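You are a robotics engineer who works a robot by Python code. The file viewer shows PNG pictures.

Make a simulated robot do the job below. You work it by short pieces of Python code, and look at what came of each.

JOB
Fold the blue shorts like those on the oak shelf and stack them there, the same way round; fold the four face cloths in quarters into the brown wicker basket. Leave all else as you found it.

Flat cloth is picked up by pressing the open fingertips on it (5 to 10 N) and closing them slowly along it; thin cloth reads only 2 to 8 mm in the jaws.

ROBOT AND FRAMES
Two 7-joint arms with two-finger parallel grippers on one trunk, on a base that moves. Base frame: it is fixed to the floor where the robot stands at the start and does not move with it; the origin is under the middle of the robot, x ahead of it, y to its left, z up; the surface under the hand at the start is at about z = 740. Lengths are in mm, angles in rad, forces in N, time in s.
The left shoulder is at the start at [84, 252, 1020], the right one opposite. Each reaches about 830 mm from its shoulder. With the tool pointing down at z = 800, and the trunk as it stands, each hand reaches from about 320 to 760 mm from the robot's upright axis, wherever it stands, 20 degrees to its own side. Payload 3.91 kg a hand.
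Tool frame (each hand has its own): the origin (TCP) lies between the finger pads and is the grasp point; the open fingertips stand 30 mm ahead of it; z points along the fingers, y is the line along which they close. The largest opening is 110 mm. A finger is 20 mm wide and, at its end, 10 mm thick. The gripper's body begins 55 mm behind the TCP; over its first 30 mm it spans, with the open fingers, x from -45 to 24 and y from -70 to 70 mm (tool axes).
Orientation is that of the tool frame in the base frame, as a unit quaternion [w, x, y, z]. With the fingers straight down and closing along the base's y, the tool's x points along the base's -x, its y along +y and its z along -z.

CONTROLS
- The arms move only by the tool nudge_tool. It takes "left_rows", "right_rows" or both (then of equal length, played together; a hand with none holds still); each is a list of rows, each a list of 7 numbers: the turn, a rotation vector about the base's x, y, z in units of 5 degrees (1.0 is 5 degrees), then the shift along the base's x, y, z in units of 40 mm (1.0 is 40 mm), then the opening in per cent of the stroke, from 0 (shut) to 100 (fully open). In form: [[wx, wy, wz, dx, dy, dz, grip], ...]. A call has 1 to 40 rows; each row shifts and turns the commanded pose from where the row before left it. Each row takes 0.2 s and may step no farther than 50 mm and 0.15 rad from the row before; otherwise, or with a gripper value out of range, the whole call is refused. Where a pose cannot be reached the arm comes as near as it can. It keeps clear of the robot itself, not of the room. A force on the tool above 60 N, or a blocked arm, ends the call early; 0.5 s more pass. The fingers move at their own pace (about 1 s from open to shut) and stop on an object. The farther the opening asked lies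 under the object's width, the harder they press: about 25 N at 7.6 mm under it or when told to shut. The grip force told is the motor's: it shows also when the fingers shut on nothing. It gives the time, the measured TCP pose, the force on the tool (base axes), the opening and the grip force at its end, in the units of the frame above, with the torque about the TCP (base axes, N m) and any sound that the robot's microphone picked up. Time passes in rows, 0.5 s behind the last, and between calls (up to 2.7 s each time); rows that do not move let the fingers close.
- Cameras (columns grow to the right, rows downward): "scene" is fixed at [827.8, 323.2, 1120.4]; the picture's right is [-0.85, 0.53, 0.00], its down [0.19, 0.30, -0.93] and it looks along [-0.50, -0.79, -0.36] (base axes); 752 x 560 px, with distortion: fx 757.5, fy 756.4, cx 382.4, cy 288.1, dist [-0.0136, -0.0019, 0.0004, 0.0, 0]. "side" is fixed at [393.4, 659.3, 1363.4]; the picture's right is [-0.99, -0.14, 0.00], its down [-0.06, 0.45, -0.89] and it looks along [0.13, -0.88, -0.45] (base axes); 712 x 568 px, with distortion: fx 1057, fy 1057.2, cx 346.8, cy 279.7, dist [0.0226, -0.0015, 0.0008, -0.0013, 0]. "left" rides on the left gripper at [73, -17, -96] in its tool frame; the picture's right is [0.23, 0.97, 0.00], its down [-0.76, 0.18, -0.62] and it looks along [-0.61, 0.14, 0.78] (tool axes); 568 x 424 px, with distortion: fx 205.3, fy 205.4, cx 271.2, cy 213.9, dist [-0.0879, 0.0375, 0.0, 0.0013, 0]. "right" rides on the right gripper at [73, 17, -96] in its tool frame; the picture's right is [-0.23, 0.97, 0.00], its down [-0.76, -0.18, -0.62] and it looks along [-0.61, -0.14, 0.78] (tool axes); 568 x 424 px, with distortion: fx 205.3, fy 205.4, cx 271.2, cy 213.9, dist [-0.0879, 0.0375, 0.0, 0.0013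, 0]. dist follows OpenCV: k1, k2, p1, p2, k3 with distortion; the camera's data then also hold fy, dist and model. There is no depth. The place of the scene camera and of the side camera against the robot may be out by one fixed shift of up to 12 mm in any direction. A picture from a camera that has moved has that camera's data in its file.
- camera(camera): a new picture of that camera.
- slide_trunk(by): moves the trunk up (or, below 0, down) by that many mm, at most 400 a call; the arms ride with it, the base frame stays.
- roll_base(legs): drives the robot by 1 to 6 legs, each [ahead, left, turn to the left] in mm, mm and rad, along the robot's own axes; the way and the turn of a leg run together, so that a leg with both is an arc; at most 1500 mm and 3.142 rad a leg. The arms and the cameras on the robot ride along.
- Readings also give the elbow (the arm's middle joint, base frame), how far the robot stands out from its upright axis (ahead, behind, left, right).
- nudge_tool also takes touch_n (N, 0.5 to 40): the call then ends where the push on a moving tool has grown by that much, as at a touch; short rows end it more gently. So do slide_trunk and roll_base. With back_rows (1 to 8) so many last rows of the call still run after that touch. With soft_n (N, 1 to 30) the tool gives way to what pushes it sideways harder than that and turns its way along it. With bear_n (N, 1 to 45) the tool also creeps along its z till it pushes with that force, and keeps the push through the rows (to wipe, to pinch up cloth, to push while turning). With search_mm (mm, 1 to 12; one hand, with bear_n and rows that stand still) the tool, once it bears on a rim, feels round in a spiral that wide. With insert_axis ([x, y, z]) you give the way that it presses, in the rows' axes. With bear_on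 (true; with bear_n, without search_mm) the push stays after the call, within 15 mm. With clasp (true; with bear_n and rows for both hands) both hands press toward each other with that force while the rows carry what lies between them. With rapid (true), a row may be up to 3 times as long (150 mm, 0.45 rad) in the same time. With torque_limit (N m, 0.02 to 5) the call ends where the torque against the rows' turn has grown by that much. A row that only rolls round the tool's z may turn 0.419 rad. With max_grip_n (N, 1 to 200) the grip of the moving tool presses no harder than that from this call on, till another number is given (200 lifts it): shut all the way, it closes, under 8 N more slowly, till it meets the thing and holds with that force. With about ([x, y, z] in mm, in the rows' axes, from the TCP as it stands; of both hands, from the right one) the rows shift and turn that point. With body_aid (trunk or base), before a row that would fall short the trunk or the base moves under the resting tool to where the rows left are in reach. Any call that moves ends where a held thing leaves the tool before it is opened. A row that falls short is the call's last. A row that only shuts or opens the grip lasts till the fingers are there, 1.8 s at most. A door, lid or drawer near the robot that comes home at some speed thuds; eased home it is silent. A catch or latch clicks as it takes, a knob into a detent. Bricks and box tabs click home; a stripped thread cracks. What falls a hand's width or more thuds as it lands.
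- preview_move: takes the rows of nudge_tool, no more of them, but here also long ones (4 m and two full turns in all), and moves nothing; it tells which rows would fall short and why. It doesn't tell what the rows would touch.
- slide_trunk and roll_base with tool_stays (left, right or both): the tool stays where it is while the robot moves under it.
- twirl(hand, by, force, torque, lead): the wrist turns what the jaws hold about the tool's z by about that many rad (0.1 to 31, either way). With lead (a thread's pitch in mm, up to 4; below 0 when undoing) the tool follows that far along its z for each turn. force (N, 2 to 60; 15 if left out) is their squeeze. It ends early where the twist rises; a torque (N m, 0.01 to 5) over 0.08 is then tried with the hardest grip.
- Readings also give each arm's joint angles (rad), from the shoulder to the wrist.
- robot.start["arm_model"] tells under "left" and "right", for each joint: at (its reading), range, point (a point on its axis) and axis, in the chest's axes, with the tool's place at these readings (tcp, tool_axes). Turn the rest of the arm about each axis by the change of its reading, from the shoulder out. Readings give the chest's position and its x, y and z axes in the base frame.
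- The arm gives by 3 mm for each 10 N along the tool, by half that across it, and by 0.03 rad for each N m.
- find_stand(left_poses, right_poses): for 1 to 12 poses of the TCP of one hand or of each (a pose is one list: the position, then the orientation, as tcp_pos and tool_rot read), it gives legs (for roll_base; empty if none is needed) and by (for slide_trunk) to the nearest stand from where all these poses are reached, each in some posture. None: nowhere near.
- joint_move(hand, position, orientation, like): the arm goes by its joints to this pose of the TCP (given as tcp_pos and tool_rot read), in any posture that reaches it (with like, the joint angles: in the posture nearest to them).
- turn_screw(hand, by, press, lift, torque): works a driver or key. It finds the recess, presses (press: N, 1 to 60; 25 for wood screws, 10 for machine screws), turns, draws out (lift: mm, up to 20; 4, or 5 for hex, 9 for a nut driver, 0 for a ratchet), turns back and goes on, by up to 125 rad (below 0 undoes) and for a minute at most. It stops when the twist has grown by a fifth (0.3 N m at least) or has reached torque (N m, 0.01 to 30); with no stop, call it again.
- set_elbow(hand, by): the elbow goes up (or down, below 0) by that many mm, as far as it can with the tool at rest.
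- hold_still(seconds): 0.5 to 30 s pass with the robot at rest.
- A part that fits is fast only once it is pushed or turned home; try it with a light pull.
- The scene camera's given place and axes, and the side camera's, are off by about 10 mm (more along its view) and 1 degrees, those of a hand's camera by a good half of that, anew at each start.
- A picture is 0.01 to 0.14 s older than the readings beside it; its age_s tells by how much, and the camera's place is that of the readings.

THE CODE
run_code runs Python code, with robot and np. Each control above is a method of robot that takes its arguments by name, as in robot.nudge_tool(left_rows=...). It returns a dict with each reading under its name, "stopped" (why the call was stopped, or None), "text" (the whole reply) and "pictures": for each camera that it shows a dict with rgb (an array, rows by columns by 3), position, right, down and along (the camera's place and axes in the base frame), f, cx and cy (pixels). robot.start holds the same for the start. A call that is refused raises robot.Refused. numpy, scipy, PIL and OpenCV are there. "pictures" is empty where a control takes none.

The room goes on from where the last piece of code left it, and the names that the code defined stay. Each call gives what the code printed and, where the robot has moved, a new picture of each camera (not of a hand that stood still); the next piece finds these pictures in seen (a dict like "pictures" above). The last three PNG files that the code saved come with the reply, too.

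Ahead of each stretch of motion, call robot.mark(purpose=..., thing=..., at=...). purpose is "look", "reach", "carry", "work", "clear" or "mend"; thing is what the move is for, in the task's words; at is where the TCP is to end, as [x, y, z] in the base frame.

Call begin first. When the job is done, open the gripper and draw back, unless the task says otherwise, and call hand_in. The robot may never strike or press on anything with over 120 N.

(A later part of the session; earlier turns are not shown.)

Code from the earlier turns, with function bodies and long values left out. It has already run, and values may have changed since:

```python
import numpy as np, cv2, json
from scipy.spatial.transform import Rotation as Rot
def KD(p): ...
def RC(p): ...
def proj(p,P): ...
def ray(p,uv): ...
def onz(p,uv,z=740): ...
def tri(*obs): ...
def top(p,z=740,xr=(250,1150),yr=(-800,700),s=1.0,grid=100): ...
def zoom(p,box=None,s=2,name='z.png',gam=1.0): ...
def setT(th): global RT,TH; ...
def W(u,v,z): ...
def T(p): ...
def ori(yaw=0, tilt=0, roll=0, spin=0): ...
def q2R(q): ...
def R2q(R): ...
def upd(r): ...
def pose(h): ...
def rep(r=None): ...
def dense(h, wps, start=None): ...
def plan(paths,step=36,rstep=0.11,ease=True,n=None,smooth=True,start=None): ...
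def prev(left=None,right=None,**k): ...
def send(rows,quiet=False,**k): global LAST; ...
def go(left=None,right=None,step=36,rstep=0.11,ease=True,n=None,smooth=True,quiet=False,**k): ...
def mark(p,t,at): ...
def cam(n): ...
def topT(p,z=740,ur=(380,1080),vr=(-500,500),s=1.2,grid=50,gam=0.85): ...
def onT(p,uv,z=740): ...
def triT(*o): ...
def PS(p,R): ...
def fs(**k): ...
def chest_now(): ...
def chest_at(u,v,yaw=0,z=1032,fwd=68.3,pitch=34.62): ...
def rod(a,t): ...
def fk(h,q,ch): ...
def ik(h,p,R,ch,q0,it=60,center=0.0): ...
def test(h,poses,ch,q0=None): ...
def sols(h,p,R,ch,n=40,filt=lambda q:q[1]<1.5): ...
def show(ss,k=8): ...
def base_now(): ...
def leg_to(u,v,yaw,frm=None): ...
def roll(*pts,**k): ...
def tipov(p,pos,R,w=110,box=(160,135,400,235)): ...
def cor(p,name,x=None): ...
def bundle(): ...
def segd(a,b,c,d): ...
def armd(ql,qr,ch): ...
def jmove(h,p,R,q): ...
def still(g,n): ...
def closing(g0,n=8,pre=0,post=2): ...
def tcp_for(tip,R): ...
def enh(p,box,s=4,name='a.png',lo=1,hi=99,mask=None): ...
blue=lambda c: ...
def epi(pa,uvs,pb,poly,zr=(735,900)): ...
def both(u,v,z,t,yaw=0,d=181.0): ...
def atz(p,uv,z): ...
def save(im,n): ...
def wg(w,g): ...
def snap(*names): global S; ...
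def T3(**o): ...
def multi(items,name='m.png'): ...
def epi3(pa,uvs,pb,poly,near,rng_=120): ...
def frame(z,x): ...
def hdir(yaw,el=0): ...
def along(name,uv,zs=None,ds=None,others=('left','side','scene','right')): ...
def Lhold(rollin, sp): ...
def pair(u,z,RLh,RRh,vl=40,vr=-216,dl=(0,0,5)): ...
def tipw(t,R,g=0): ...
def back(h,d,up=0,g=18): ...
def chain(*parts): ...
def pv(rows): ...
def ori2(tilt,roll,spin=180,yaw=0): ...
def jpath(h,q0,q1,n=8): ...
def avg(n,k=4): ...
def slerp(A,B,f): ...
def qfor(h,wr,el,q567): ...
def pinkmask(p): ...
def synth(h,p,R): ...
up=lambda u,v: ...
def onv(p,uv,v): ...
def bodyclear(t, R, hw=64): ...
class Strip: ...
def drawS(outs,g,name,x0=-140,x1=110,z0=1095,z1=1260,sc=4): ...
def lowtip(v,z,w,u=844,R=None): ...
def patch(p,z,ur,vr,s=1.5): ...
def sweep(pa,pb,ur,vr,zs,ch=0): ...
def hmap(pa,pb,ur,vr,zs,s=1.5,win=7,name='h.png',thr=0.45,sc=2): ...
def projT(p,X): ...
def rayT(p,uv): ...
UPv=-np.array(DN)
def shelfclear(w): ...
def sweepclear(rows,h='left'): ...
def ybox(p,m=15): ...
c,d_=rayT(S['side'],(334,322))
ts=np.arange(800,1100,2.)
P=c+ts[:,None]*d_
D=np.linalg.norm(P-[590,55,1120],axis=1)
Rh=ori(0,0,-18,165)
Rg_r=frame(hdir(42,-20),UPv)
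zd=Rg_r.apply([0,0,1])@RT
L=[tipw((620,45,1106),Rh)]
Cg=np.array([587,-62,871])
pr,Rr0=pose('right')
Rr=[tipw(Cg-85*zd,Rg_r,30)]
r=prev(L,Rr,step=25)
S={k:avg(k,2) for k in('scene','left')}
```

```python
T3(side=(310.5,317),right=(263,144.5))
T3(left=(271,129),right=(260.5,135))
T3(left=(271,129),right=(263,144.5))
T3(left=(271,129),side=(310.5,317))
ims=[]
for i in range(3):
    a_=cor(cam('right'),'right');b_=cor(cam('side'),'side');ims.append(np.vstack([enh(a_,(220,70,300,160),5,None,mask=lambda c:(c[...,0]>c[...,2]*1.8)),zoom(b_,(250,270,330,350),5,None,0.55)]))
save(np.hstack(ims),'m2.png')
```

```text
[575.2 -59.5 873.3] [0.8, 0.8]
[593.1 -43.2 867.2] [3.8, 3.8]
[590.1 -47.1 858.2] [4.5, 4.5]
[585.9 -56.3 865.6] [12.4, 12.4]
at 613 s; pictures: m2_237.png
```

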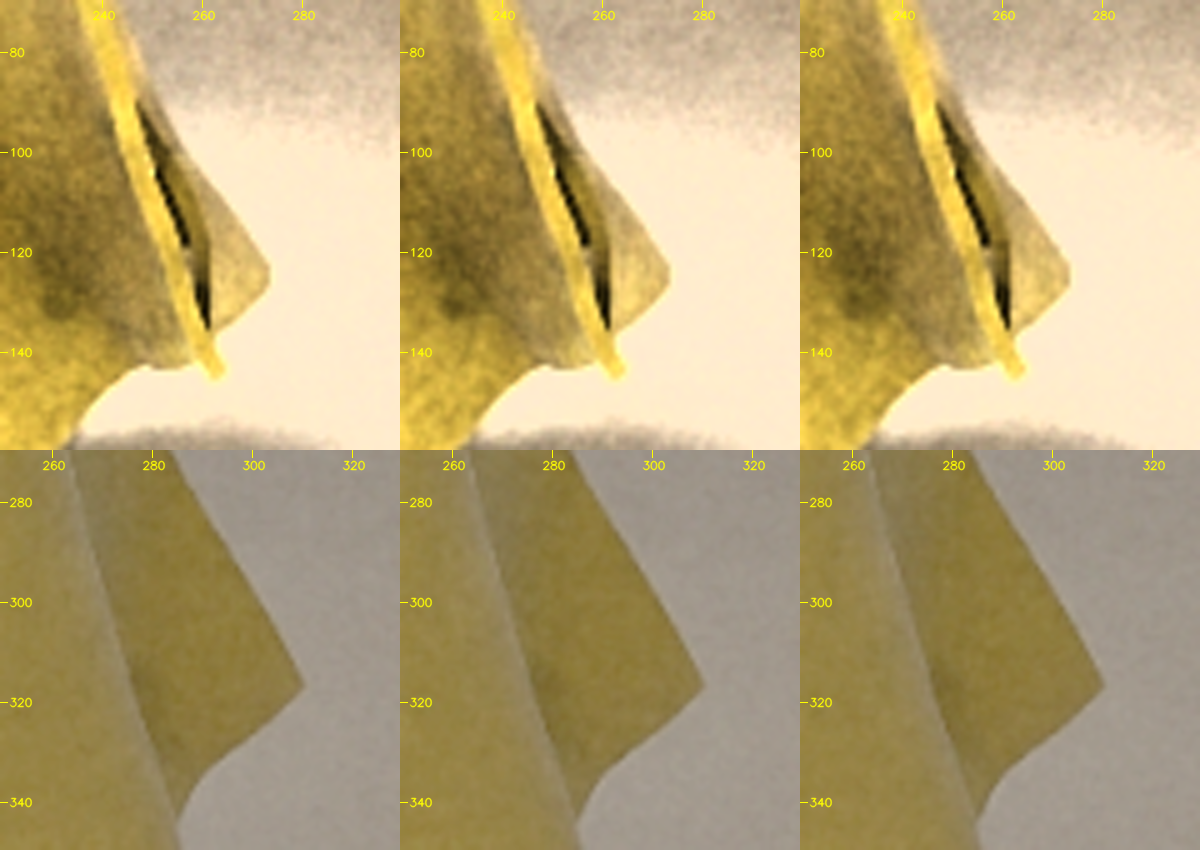

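```python
S={k:avg(k,10) for k in('left','right','side')}
a_=enh(S['right'],(225,70,290,160),10,None,mask=lambda c:(c[...,0]>c[...,2]*1.8));b_=enh(S['left'],(235,70,295,190),7.5,None,mask=lambda c:(c[...,0]>c[...,2]*1.6))
save(np.hstack([a_,b_]),'m2.png')
print(projT(S['left'],[(575.2,-59.5,873.3)]),T(S['left']['position']),T(S['right']['position']))
```

```text
[[273.1 143.1]] [ 688.5  121.  1215.2] [ 470.7 -189.7 1002. ]
at 613 s; pictures: m2_238.png
```

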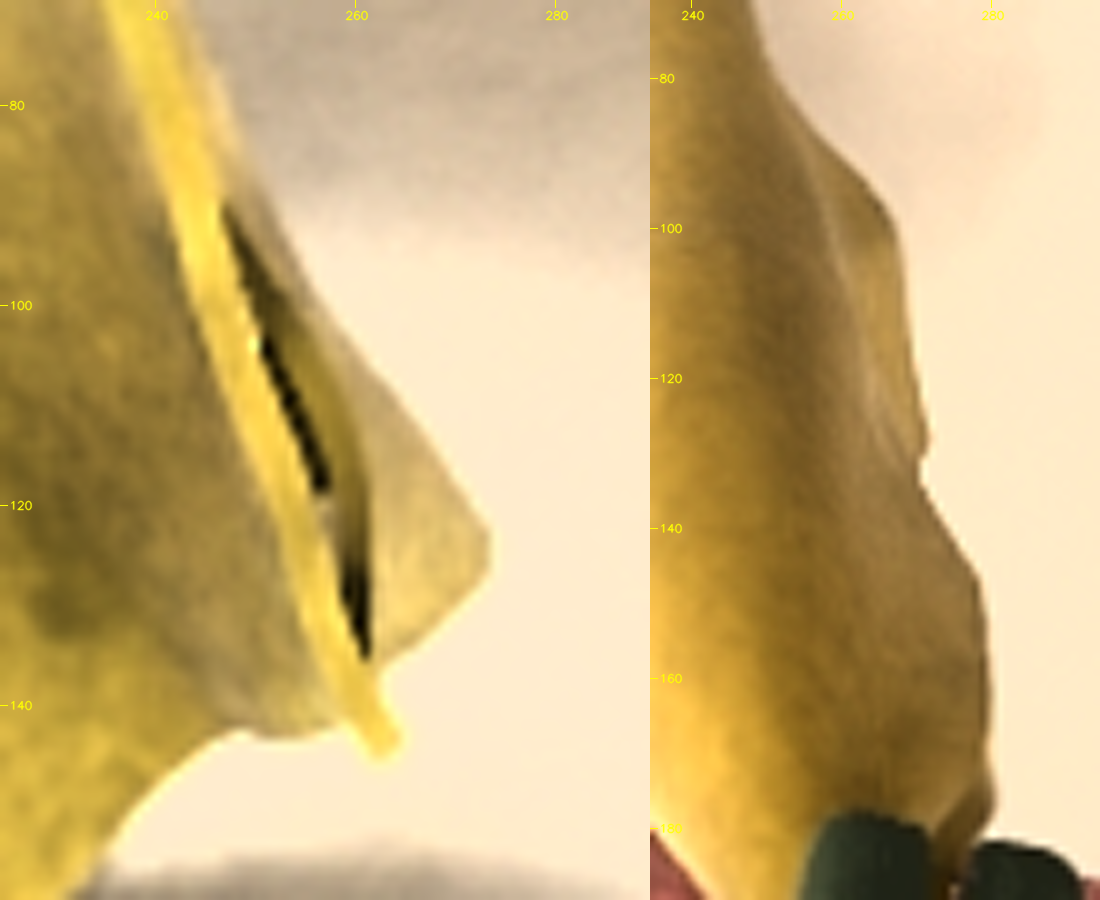

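```python
T3(left=(271,130),right=(258.5,120));T3(left=(271,130),right=(260.5,135))
print(epi3(S['side'],[(300,325),(291,334),(286,342)],S['right'],[(263,144),(258,142),(252,143.5),(247,143),(240,147),(232,157)],(585,-45,865),60))
print(epi3(S['side'],[(300,298),(288,278)],S['right'],[(263,144),(256,125),(249,105),(243,88),(236,65),(228,40)],(585,-45,900),60))
C=np.array([575.2,-59.5,873.3])
Rg_r=frame(hdir(45,-15),UPv);zd=Rg_r.apply([0,0,1])@RT;hd=np.array([.707,.707,0])
tp=C+19*hd+[0,0,-1]
Rr=[tipw(tp-50*zd,Rg_r,25),tipw(tp,Rg_r,25)]
r=prev(None,Rr,step=20)
if 'fall short' not in r['text']:
    go(None,Rr,step=20)
    S={k:avg(k,4) for k in('left','right','side')}
    a_=enh(S['right'],(220,110,320,230),7,None,mask=lambda c:(c[...,0]>c[...,2]*1.8));b_=zoom(S['left'],(235,90,305,190),8,None,0.55);c_=zoom(S['side'],(260,260,350,360),6,None,0.55)
    H_=max(i.shape[0] for i in(a_,b_,c_));save(np.hstack([np.pad(i,((0,H_-i.shape[0]),(0,4),(0,0))) for i in(a_,b_,c_)]),'m2.png')
```

```text
[596.9 -38.9 880.9] [1.5, 1.5]
[592.  -43.9 868. ] [3.4, 3.4]
(300, 325) [581.2 -47.5 870.2] 3.0
(291, 334) [587.3 -40.1 863.1] 3.0
(286, 342) [590.  -34.5 856.8] 1.2
[[581.2 -47.5 870.2]
 [587.3 -40.1 863.1]
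 [590.  -34.5 856.8]]
(300, 298) [581.4 -49.3 898.1] 0.1
(288, 278) [588.3 -39.2 922.4] 0.2
[[581.4 -49.3 898.1]
 [588.3 -39.2 922.4]]
6 rows: every row is in reach
t 614.2 stopped: None
  left uvz [ 619.5   54.2 1134.6] z [ 0.   -0.3  -0.95] y [ 0.25 -0.92  0.29] F [-0.8  0.4  0.2] w 3.7 gf 3.0 elb [ 532.4  392.  1218.1] q [ 1.58  0.39 -1.21  1.8  -1.58  1.6   1.64]
  right uvz [568.3 -66.  880.2] z [ 0.69  0.68 -0.25] y [ 0.7  -0.71  0.01] F [-0.4 -0.5 -0.7] w 27.7 gf 0.2 elb [ 199.5 -386.9  969.8] q [ 0.    0.6  -0.58  2.01 -2.44  0.22 -0.32]
at 615 s; pictures: scene, right, side, m2_239.png
```

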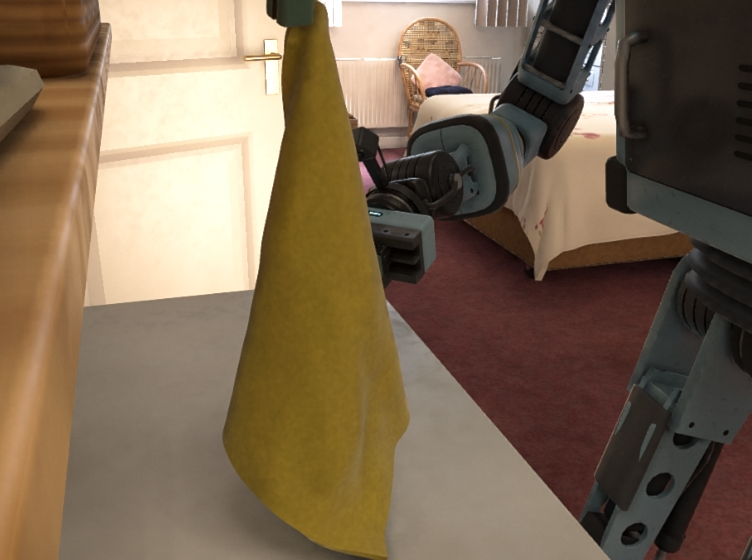

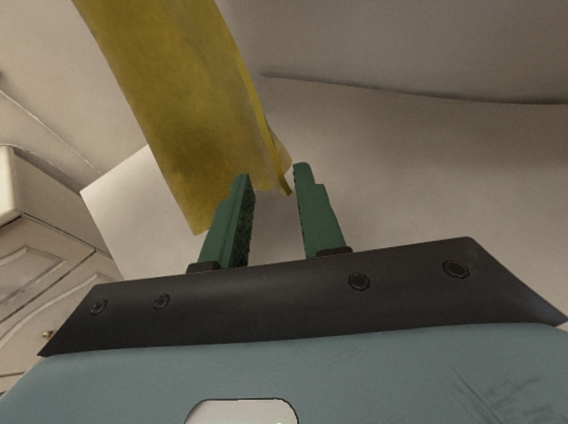

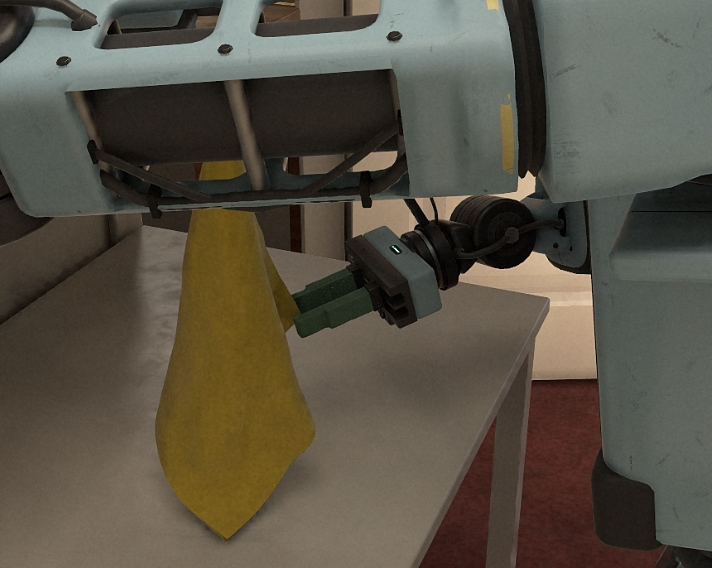

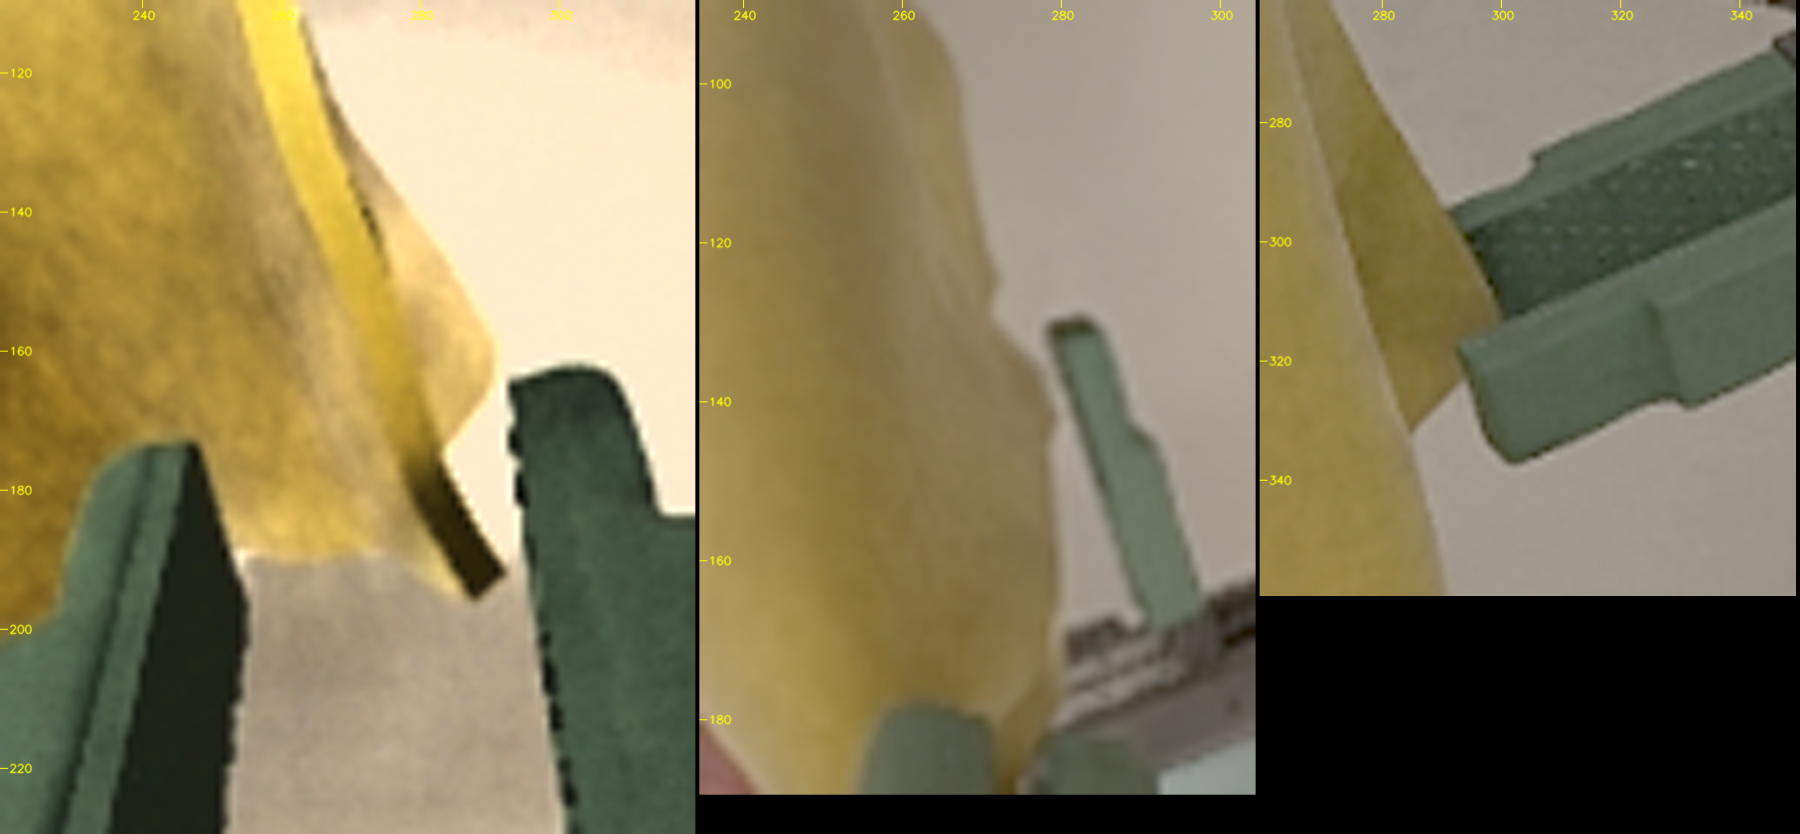

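```python
p,R=pose('right');d=(R.apply([0,1,0])*3+R.apply([0,0,1])*2)/40/3
print(T(p+R.apply([0,10,0]))-T(p))
send({'right_rows':[[0,0,0,*d,g] for g in(17,8,0)]+still(0,2)})
S={k:avg(k,4) for k in('left','right','side')}
a_=enh(S['right'],(220,110,320,230),7,None,mask=lambda c:(c[...,0]>c[...,2]*1.8));b_=zoom(S['left'],(235,90,305,190),8,None,0.55);c_=zoom(S['side'],(260,260,350,360),6,None,0.55)
H_=max(i.shape[0] for i in(a_,b_,c_));save(np.hstack([np.pad(i,((0,H_-i.shape[0]),(0,4),(0,0))) for i in(a_,b_,c_)]),'m2.png')
```

```text
[ 7.1 -7.1  0.1]
t 616.1 stopped: None
  left uvz [ 619.5   54.2 1134.6] z [ 0.   -0.3  -0.95] y [ 0.26 -0.92  0.29] F [-0.4  0.5  0. ] w 3.7 gf 2.9 elb [ 532.4  392.  1218.1] q [ 1.58  0.39 -1.21  1.8  -1.58  1.6   1.64]
  right uvz [572.  -66.8 879.1] z [ 0.69  0.68 -0.25] y [ 0.71 -0.71  0.  ] F [-0.3 -0.3 -0.4] w 2.8 gf 24.5 elb [ 202.5 -387.2  970. ] q [ 0.02  0.61 -0.59  2.   -2.43  0.22 -0.32]
at 617 s; pictures: scene, right, side, m2_240.png
```

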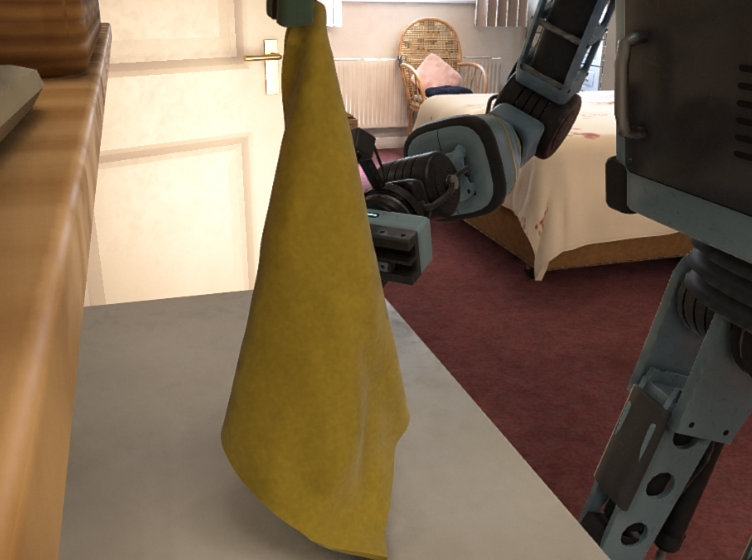

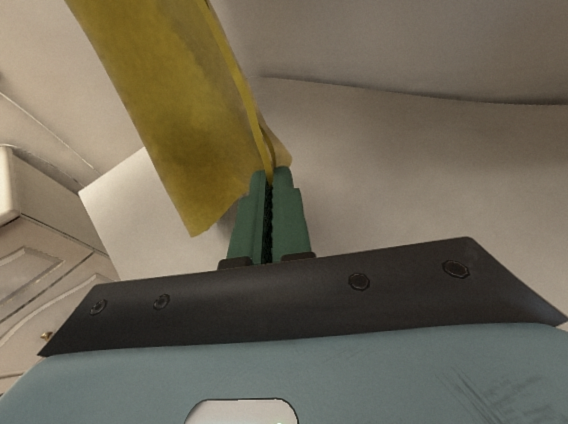

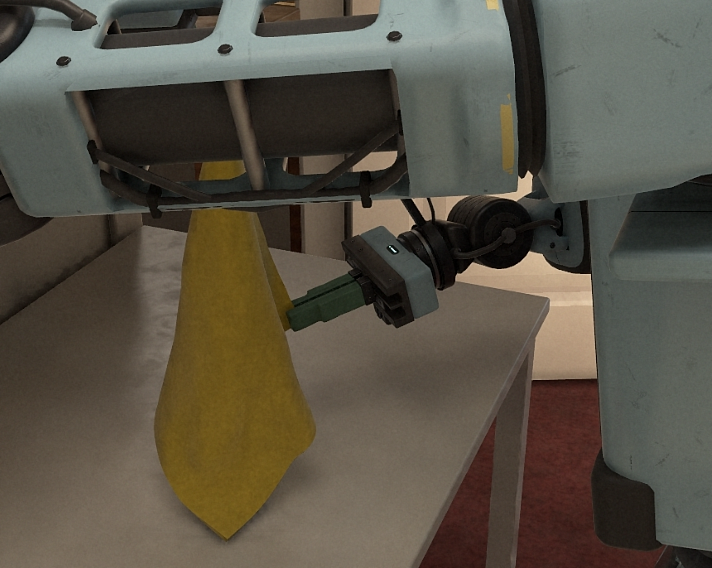

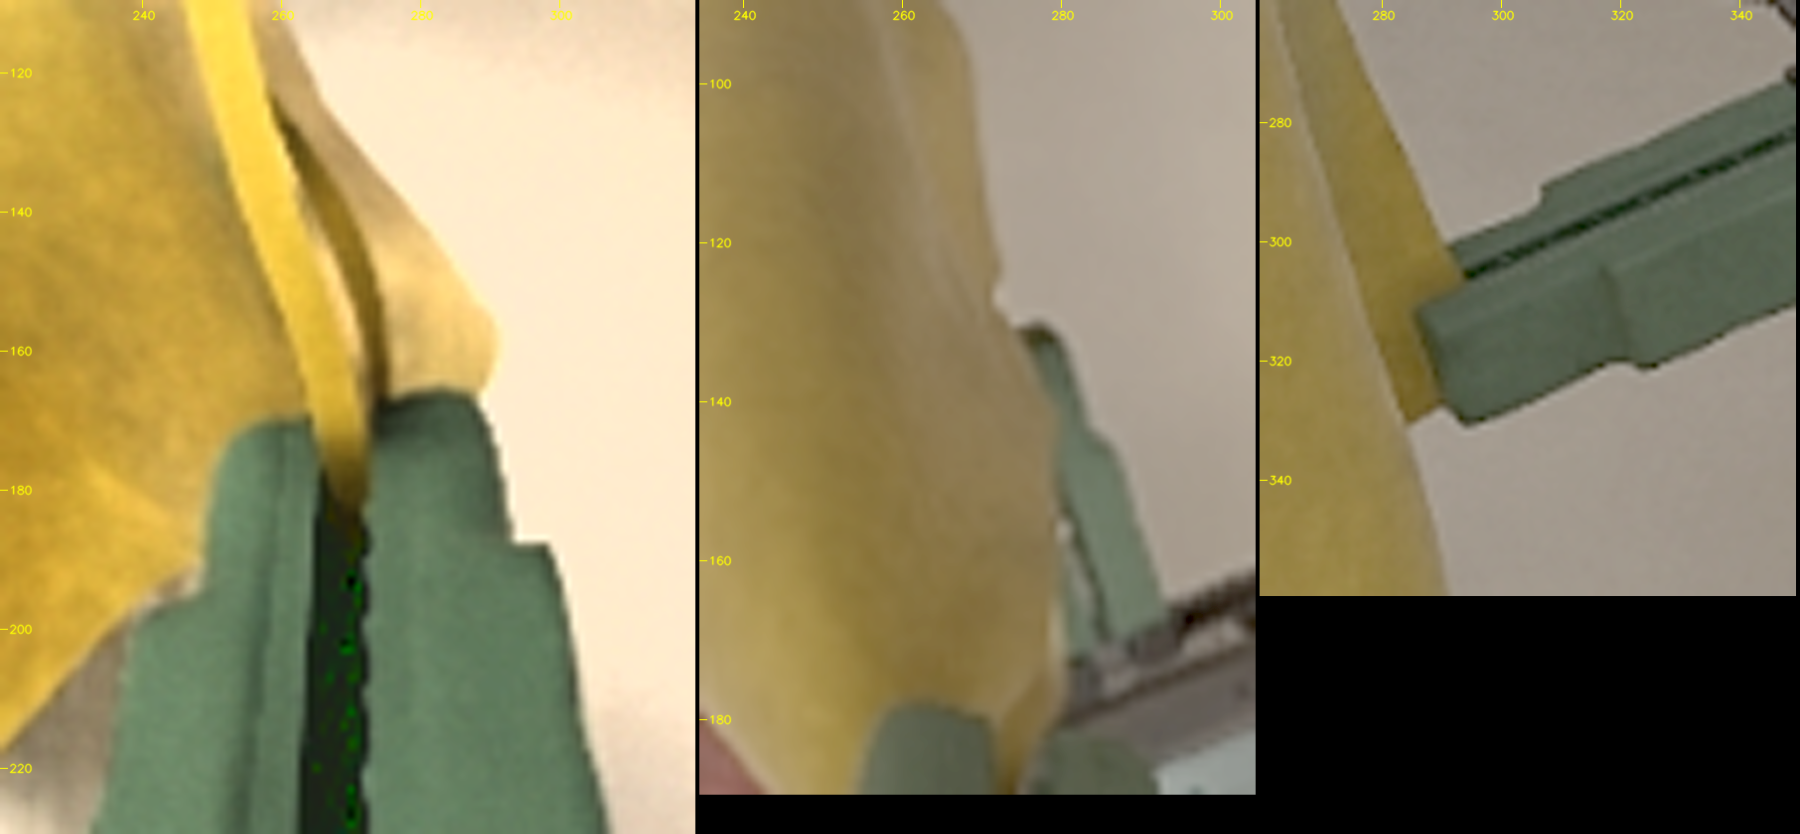

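```python
RLf=ori(0,0,-20,98);RRf=ori(0,0,14,90)
L=[tipw((614,75,1098),ori(0,0,-18,150)),tipw((608,110,1085),ori(0,0,-19,130)),tipw((603,140,1068),ori(0,0,-20,112)),tipw((600,158,1050),RLf)]
Rr=[tipw((594,-62,898),slerp(Rg_r,RRf,.25)),tipw((596,-78,945),slerp(Rg_r,RRf,.55)),tipw((599,-83,1000),slerp(Rg_r,RRf,.85)),tipw((600,-80,1046),RRf)]
test('left',[w[:2] for w in L],chest_now());test('right',[w[:2] for w in Rr],chest_now())
rows=plan({'left':L,'right':Rr},26,0.11)
def tipdist(rows):
    pl=pose('left');pr=pose('right');A_=[pl[0].copy(),pl[1]];B_=[pr[0].copy(),pr[1]];ds=[]
    for x,y in zip(rows['left_rows'],rows['right_rows']):
        for X,w in((A_,x),(B_,y)): X[0]=X[0]+np.array(w[3:6])*40;X[1]=Rot.from_rotvec(np.radians(5)*np.array(w[:3]))*X[1]
        ds.append(np.linalg.norm(A_[0]+A_[1].apply([0,0,30])-B_[0]-B_[1].apply([0,0,30])).round())
    return np.array(ds)
print(tipdist(rows))
if pv(rows) and tipdist(rows).max()<255:
    mark('work','yellow face cloth',L[-1][0]);send(rows)
    snap();multi([('scene',(220,60,480,560),1.8,0.6),('left',(200,60,350,240),4,0.55),('right',(210,60,330,240),4,0.55)],'m2.png')
```

```text
left [ 614.    84.3 1126.5] err 0.0 0.0 q [ 1.55  0.48 -1.19  1.87 -1.57  1.59  1.88] elbow [ 521.  421. 1210.] wrist [ 614.  143. 1307.]
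left [ 608.   119.8 1113.4] err 0.0 0.0 q [ 1.5   0.59 -1.17  1.95 -1.57  1.57  2.19] elbow [ 502.  456. 1200.] wrist [ 608.  182. 1293.]
left [ 603.   150.3 1096.2] err 0.0 0.0 q [ 1.44  0.7  -1.16  2.01 -1.57  1.53  2.45] elbow [ 480.  486. 1190.] wrist [ 603.  215. 1275.]
left [ 600.   168.3 1078.2] err 0.0 0.0 q [ 1.4   0.76 -1.17  2.03 -1.58  1.5   2.65] elbow [ 466.  501. 1182.] wrist [ 600.  233. 1257.]
right [578.4 -82.8 912.9] err 0.0 0.0 q [ 0.2   0.75 -0.61  2.14 -2.34  0.63 -0.29] elbow [ 255. -426. 1001.] wrist [ 480. -215. 1007.]
right [586.9 -95.8 967.4] err 0.0 0.0 q [ 0.57  0.81 -0.7   2.2  -2.11  1.13 -0.31] elbow [ 337. -440. 1042.] wrist [ 529. -208. 1109.]
right [ 596.2  -94.4 1027.6] err 0.1 0.0 q [ 0.96  0.69 -0.81  2.11 -1.9   1.62 -0.35] elbow [ 426. -407. 1082.] wrist [ 579. -167. 1202.]
right [ 600.   -87.3 1075.1] err 0.1 0.0 q [ 1.16  0.58 -0.86  2.02 -1.78  1.86 -0.34] elbow [ 473. -375. 1116.] wrist [ 600. -133. 1260.]
[252. 249. 245. 242. 240. 238. 236. 233. 232. 232. 233. 234. 236. 238.]
14 rows: every row is in reach
t 620.0 stopped: None
  left uvz [ 600.2  167.9 1078.1] z [ 0.   -0.34 -0.94] y [ 0.99 -0.13  0.05] F [-0.3  0.2  0.5] w 3.7 gf 2.5 elb [ 466.5  500.7 1181.1] q [ 1.4   0.76 -1.16  2.03 -1.59  1.5   2.65]
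  right uvz [ 598.8  -87.3 1075.5] z [ 0.    0.24 -0.97] y [ 1. -0.  0.] F [-0.1 -0.5 -0.6] w 2.6 gf 25.0 elb [ 474.8 -383.4 1129.9] q [ 1.21  0.62 -0.92  2.03 -1.74  1.8  -0.32]
at 622 s; pictures: scene, right, left, side, m2_241.png
```

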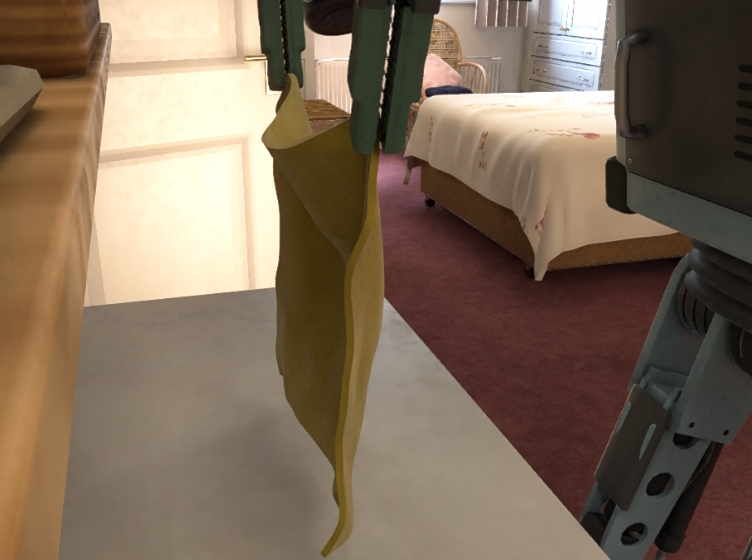

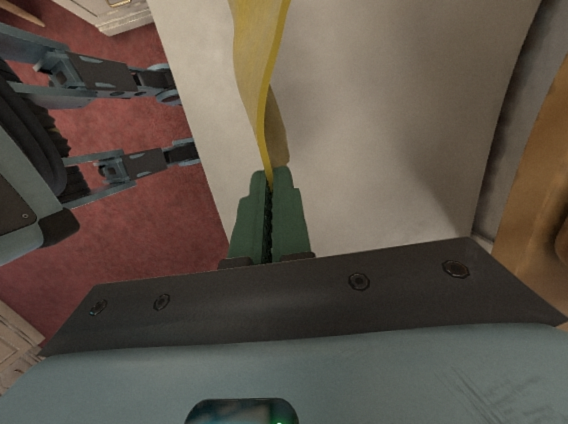

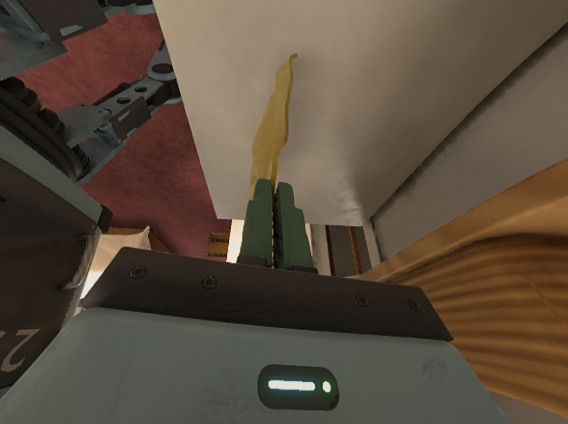

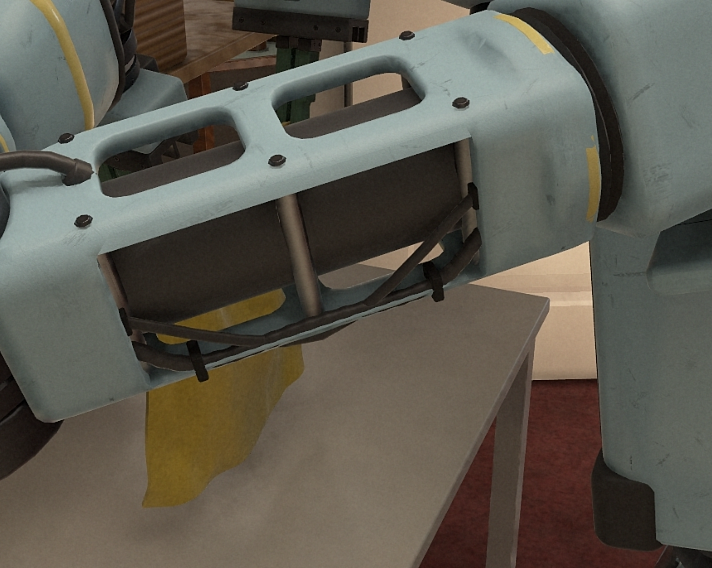

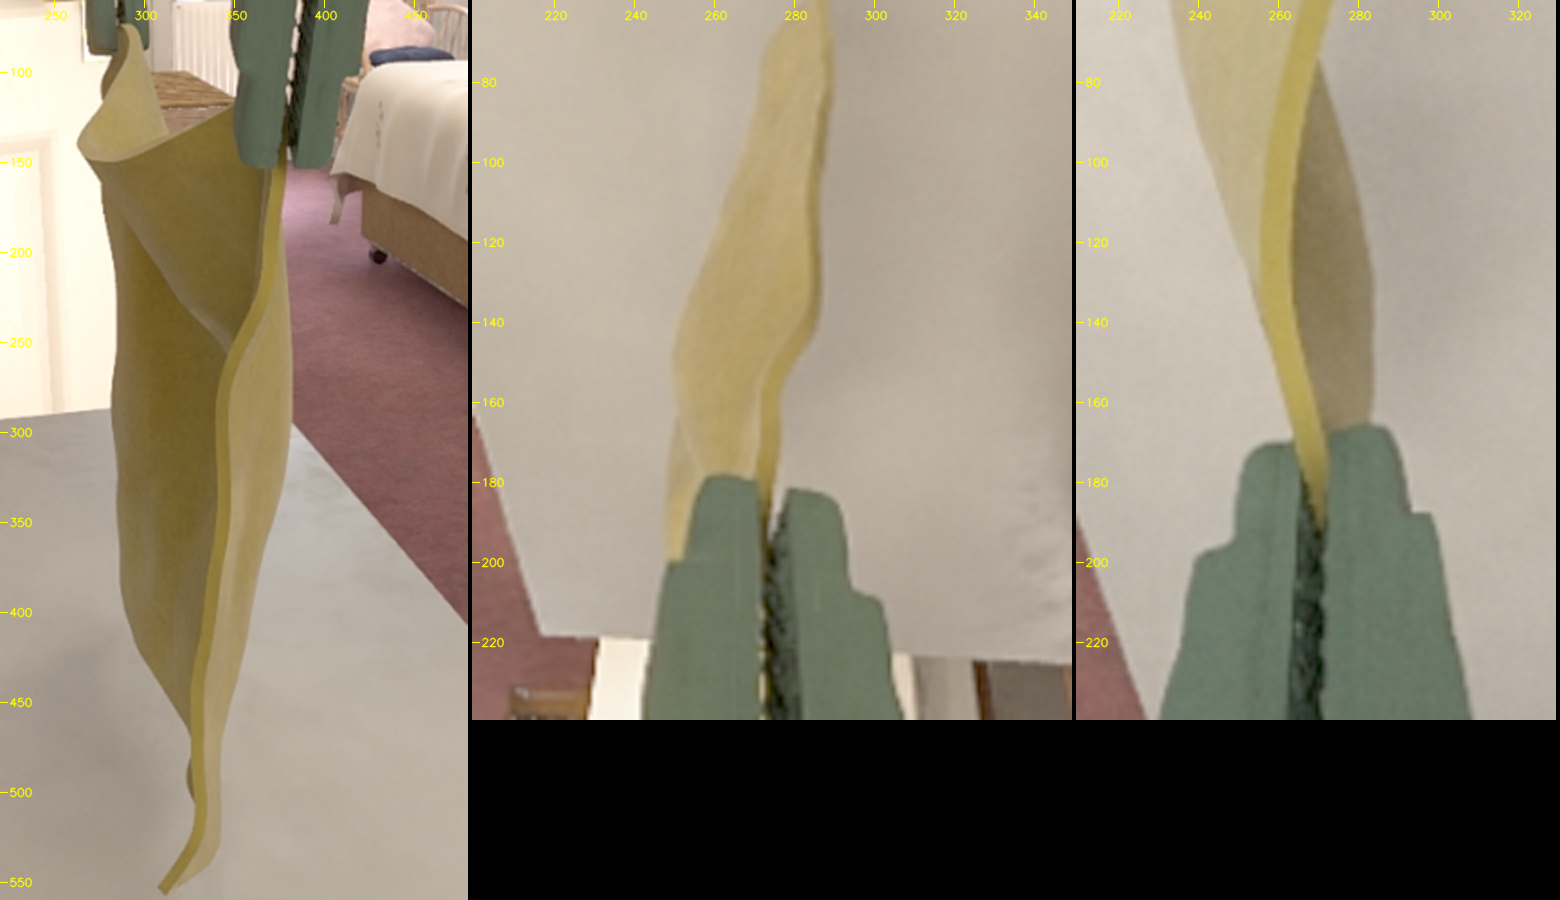

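```python
RLf=ori(0,0,-28,94);RRf=ori(0,0,24,90)
L=[tipw((606,167,1040),RLf)];Rr=[tipw((606,-89,1036),RRf)]
r=prev(L,Rr,step=8,rstep=0.05)
if 'fall short' not in r['text']:
    go(L,Rr,step=8,rstep=0.05)
    snap();multi([('scene',(220,60,480,560),1.8,0.6),('left',(200,40,350,240),4,0.55),('right',(210,60,330,240),4,0.55)],'m2.png')
```

```text
5 rows: every row is in reach
t 624.2 stopped: None
  left uvz [ 605.5  181.5 1066.5] z [ 0.   -0.47 -0.88] y [ 1.   -0.06  0.03] F [-0.7  0.1  0.3] w 3.6 gf 3.1 elb [ 440.   522.7 1167. ] q [ 1.3   0.84 -1.11  2.02 -1.54  1.37  2.6 ]
  right uvz [ 607.8 -101.  1063.2] z [-0.    0.41 -0.91] y [ 1.    0.01 -0.  ] F [-0.2 -0.1 -0.5] w 2.6 gf 24.5 elb [ 446.4 -417.8 1126.8] q [ 1.14  0.74 -0.9   2.01 -1.66  1.59 -0.46]
at 625 s; pictures: scene, right, left, side, m2_242.png
```

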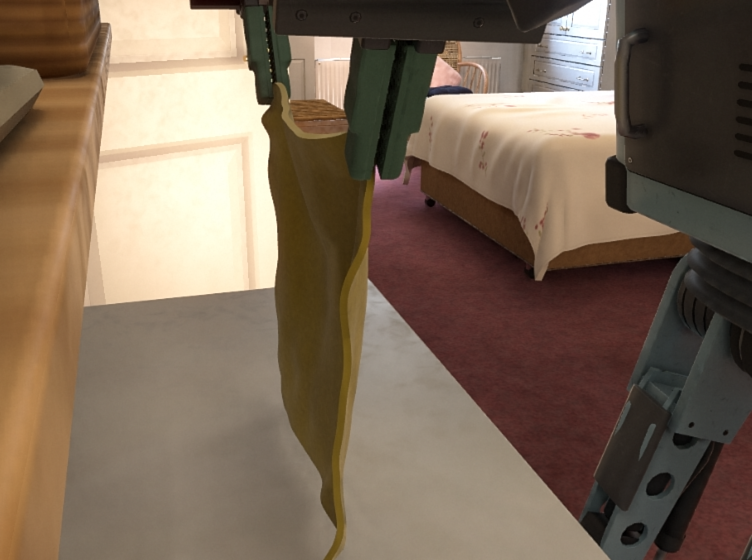

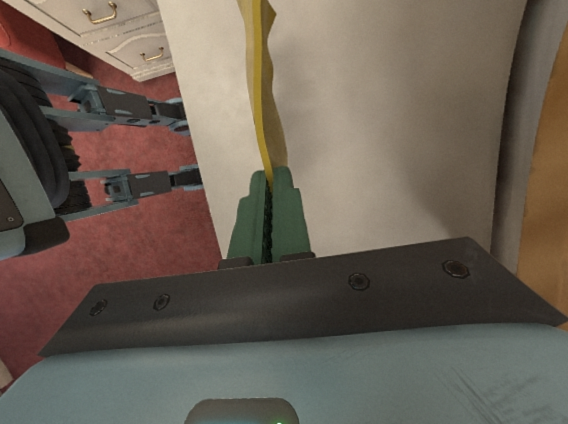

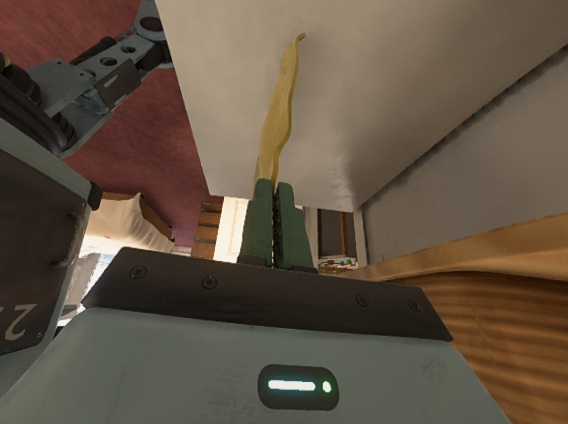

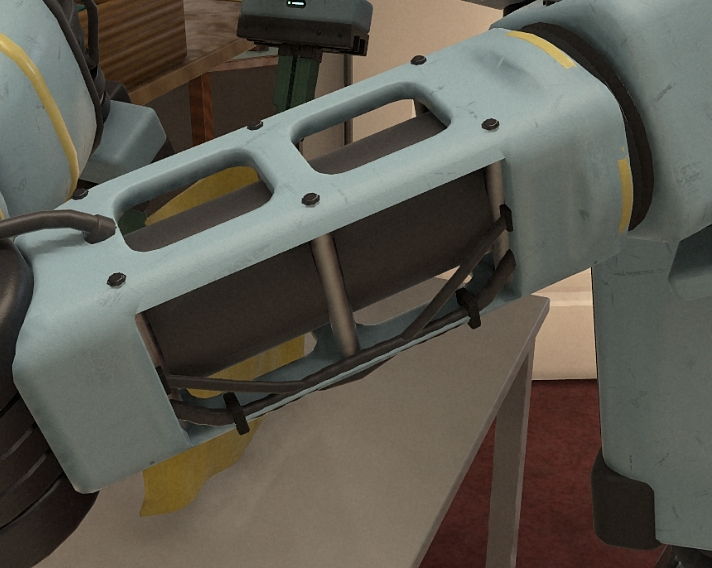

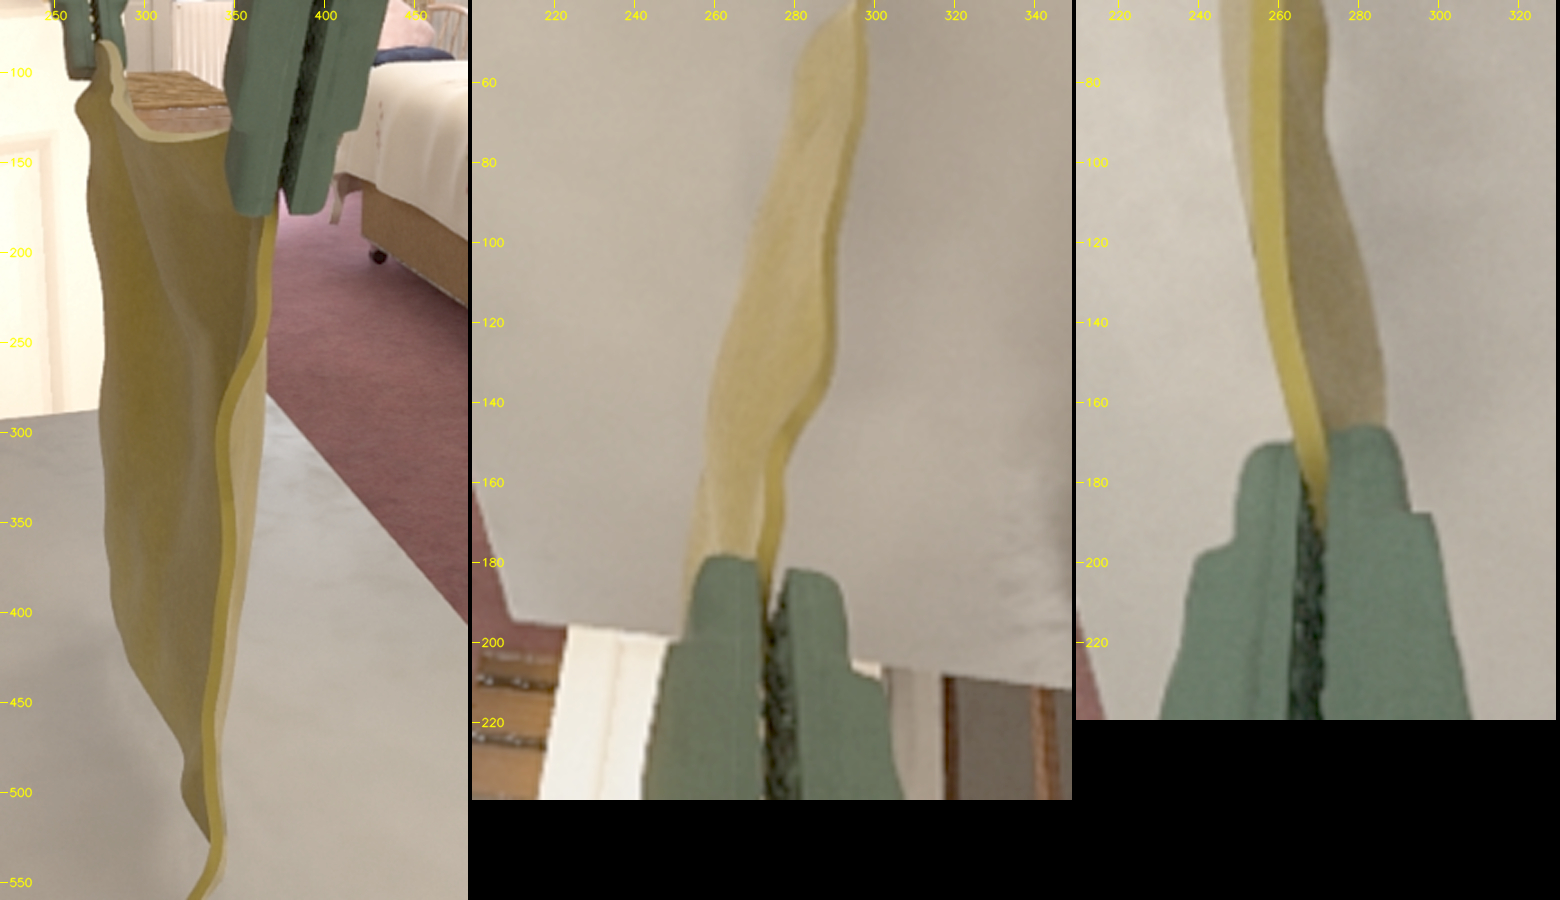

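```python
cl=T3(side=(141,516),left=(304,34))
multi([('scene',(260,340,360,560),4,0.6),('side',(120,300,330,540),3.5,0.55),('left',(270,10,330,100),8,0.55)],'m2.png')
for z in(770,780): print(onT(S['scene'],[(281,385),(284,408),(291,430)],z))
```

```text
[634.  158.1 784.1] [0.2, 0.2]
[[ 608.6 -108.   770. ]
 [ 613.8  -65.3  770. ]
 [ 615.2  -27.6  770. ]]
[[611.5 -89.9 780. ]
 [616.8 -48.3 780. ]
 [618.  -11.7 780. ]]
at 625 s; pictures: m2_243.png
```

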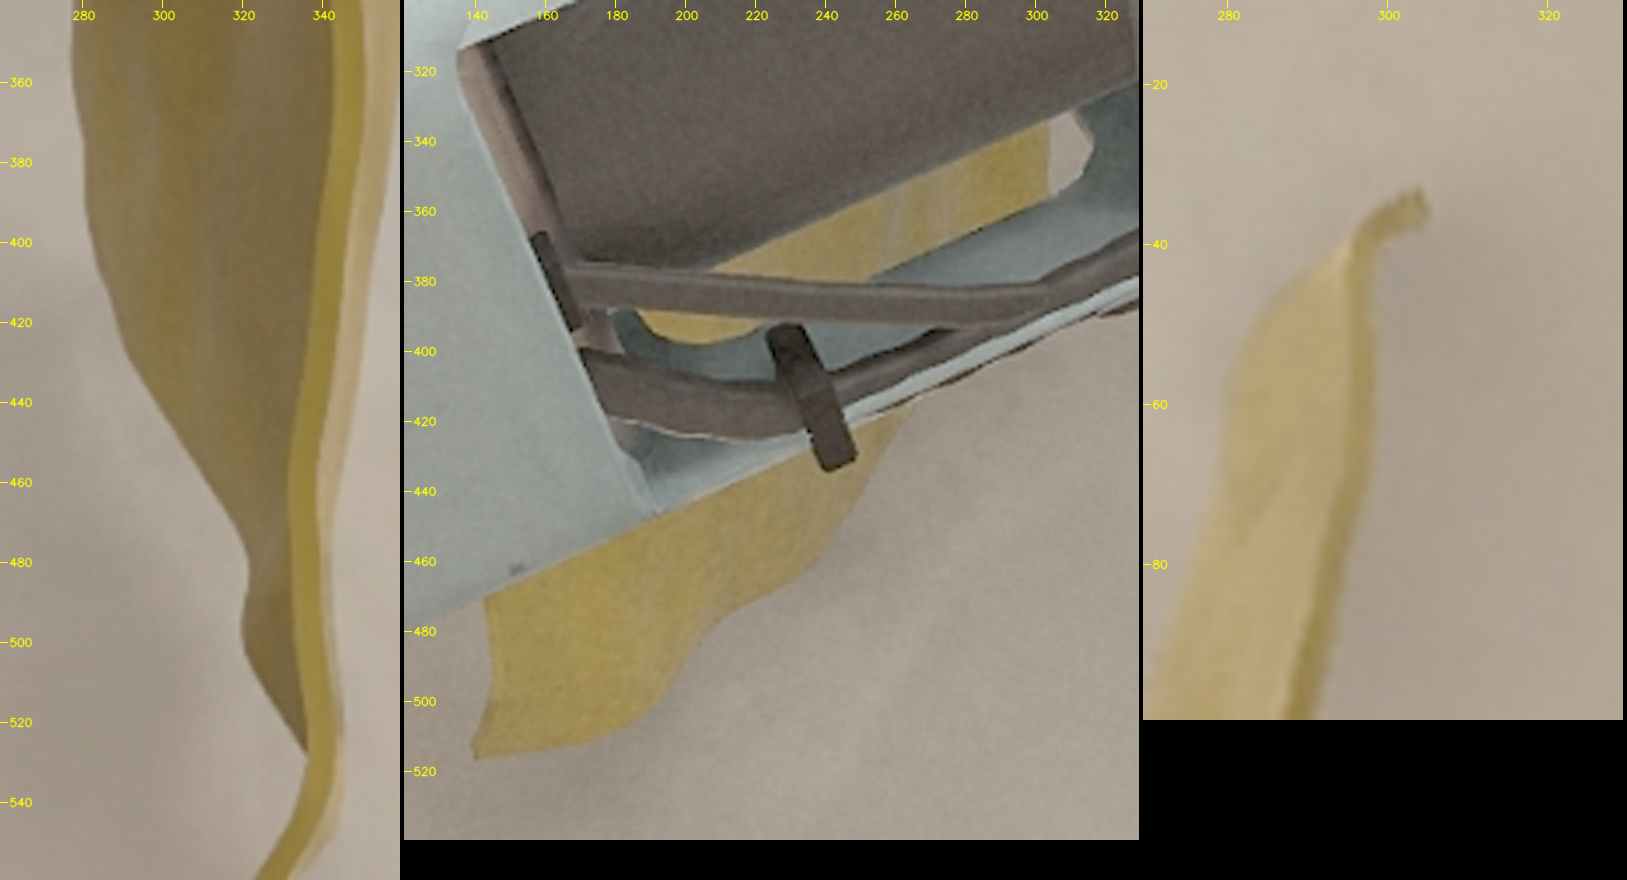

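```python
path=[(616,1003),(610,988),(572,976),(520,928),(464,872)]
L=[tipw((u,171,z+13),RLf) for u,z in path];Rr=[tipw((u,-94,z+11),RRf) for u,z in path]
test('left',[L[-1][:2]],chest_now())
r=prev(L,Rr,step=18)
if 'fall short' not in r['text']:
    go(L,Rr,step=18)
    snap();save(topT(S['scene'],742,(420,700),(-160,230),2.2,20),'t1.png');save(np.hstack([topT(S[k],742,(420,700),(-160,230),1.8,20) for k in('left','right')]),'t2.png')
```

```text
left [464.  185.1 911.5] err 0.0 0.0 q [ 0.89  1.02 -1.32  2.34 -2.05  1.06  2.74] elbow [ 354.  561. 1112.] wrist [ 464.  274. 1079.]
14 rows: every row is in reach
t 628.2 stopped: None
  left uvz [464.2 184.8 912.1] z [ 0.   -0.47 -0.88] y [ 1.   -0.06  0.04] F [-0.5 -0.  -0.1] w 3.7 gf 2.5 elb [ 355.5  561.4 1113. ] q [ 0.91  1.02 -1.34  2.35 -2.05  1.05  2.75]
  right uvz [ 463.4 -106.3  910.8] z [ 0.    0.41 -0.91] y [ 1. -0.  0.] F [-0.3 -0.3 -0.6] w 2.6 gf 24.6 elb [ 338.  -465.1 1072.8] q [ 0.68  0.94 -1.06  2.36 -2.11  1.27 -0.36]
at 629 s; pictures: scene, right, left, side, t1_244.png, t2_245.png
```

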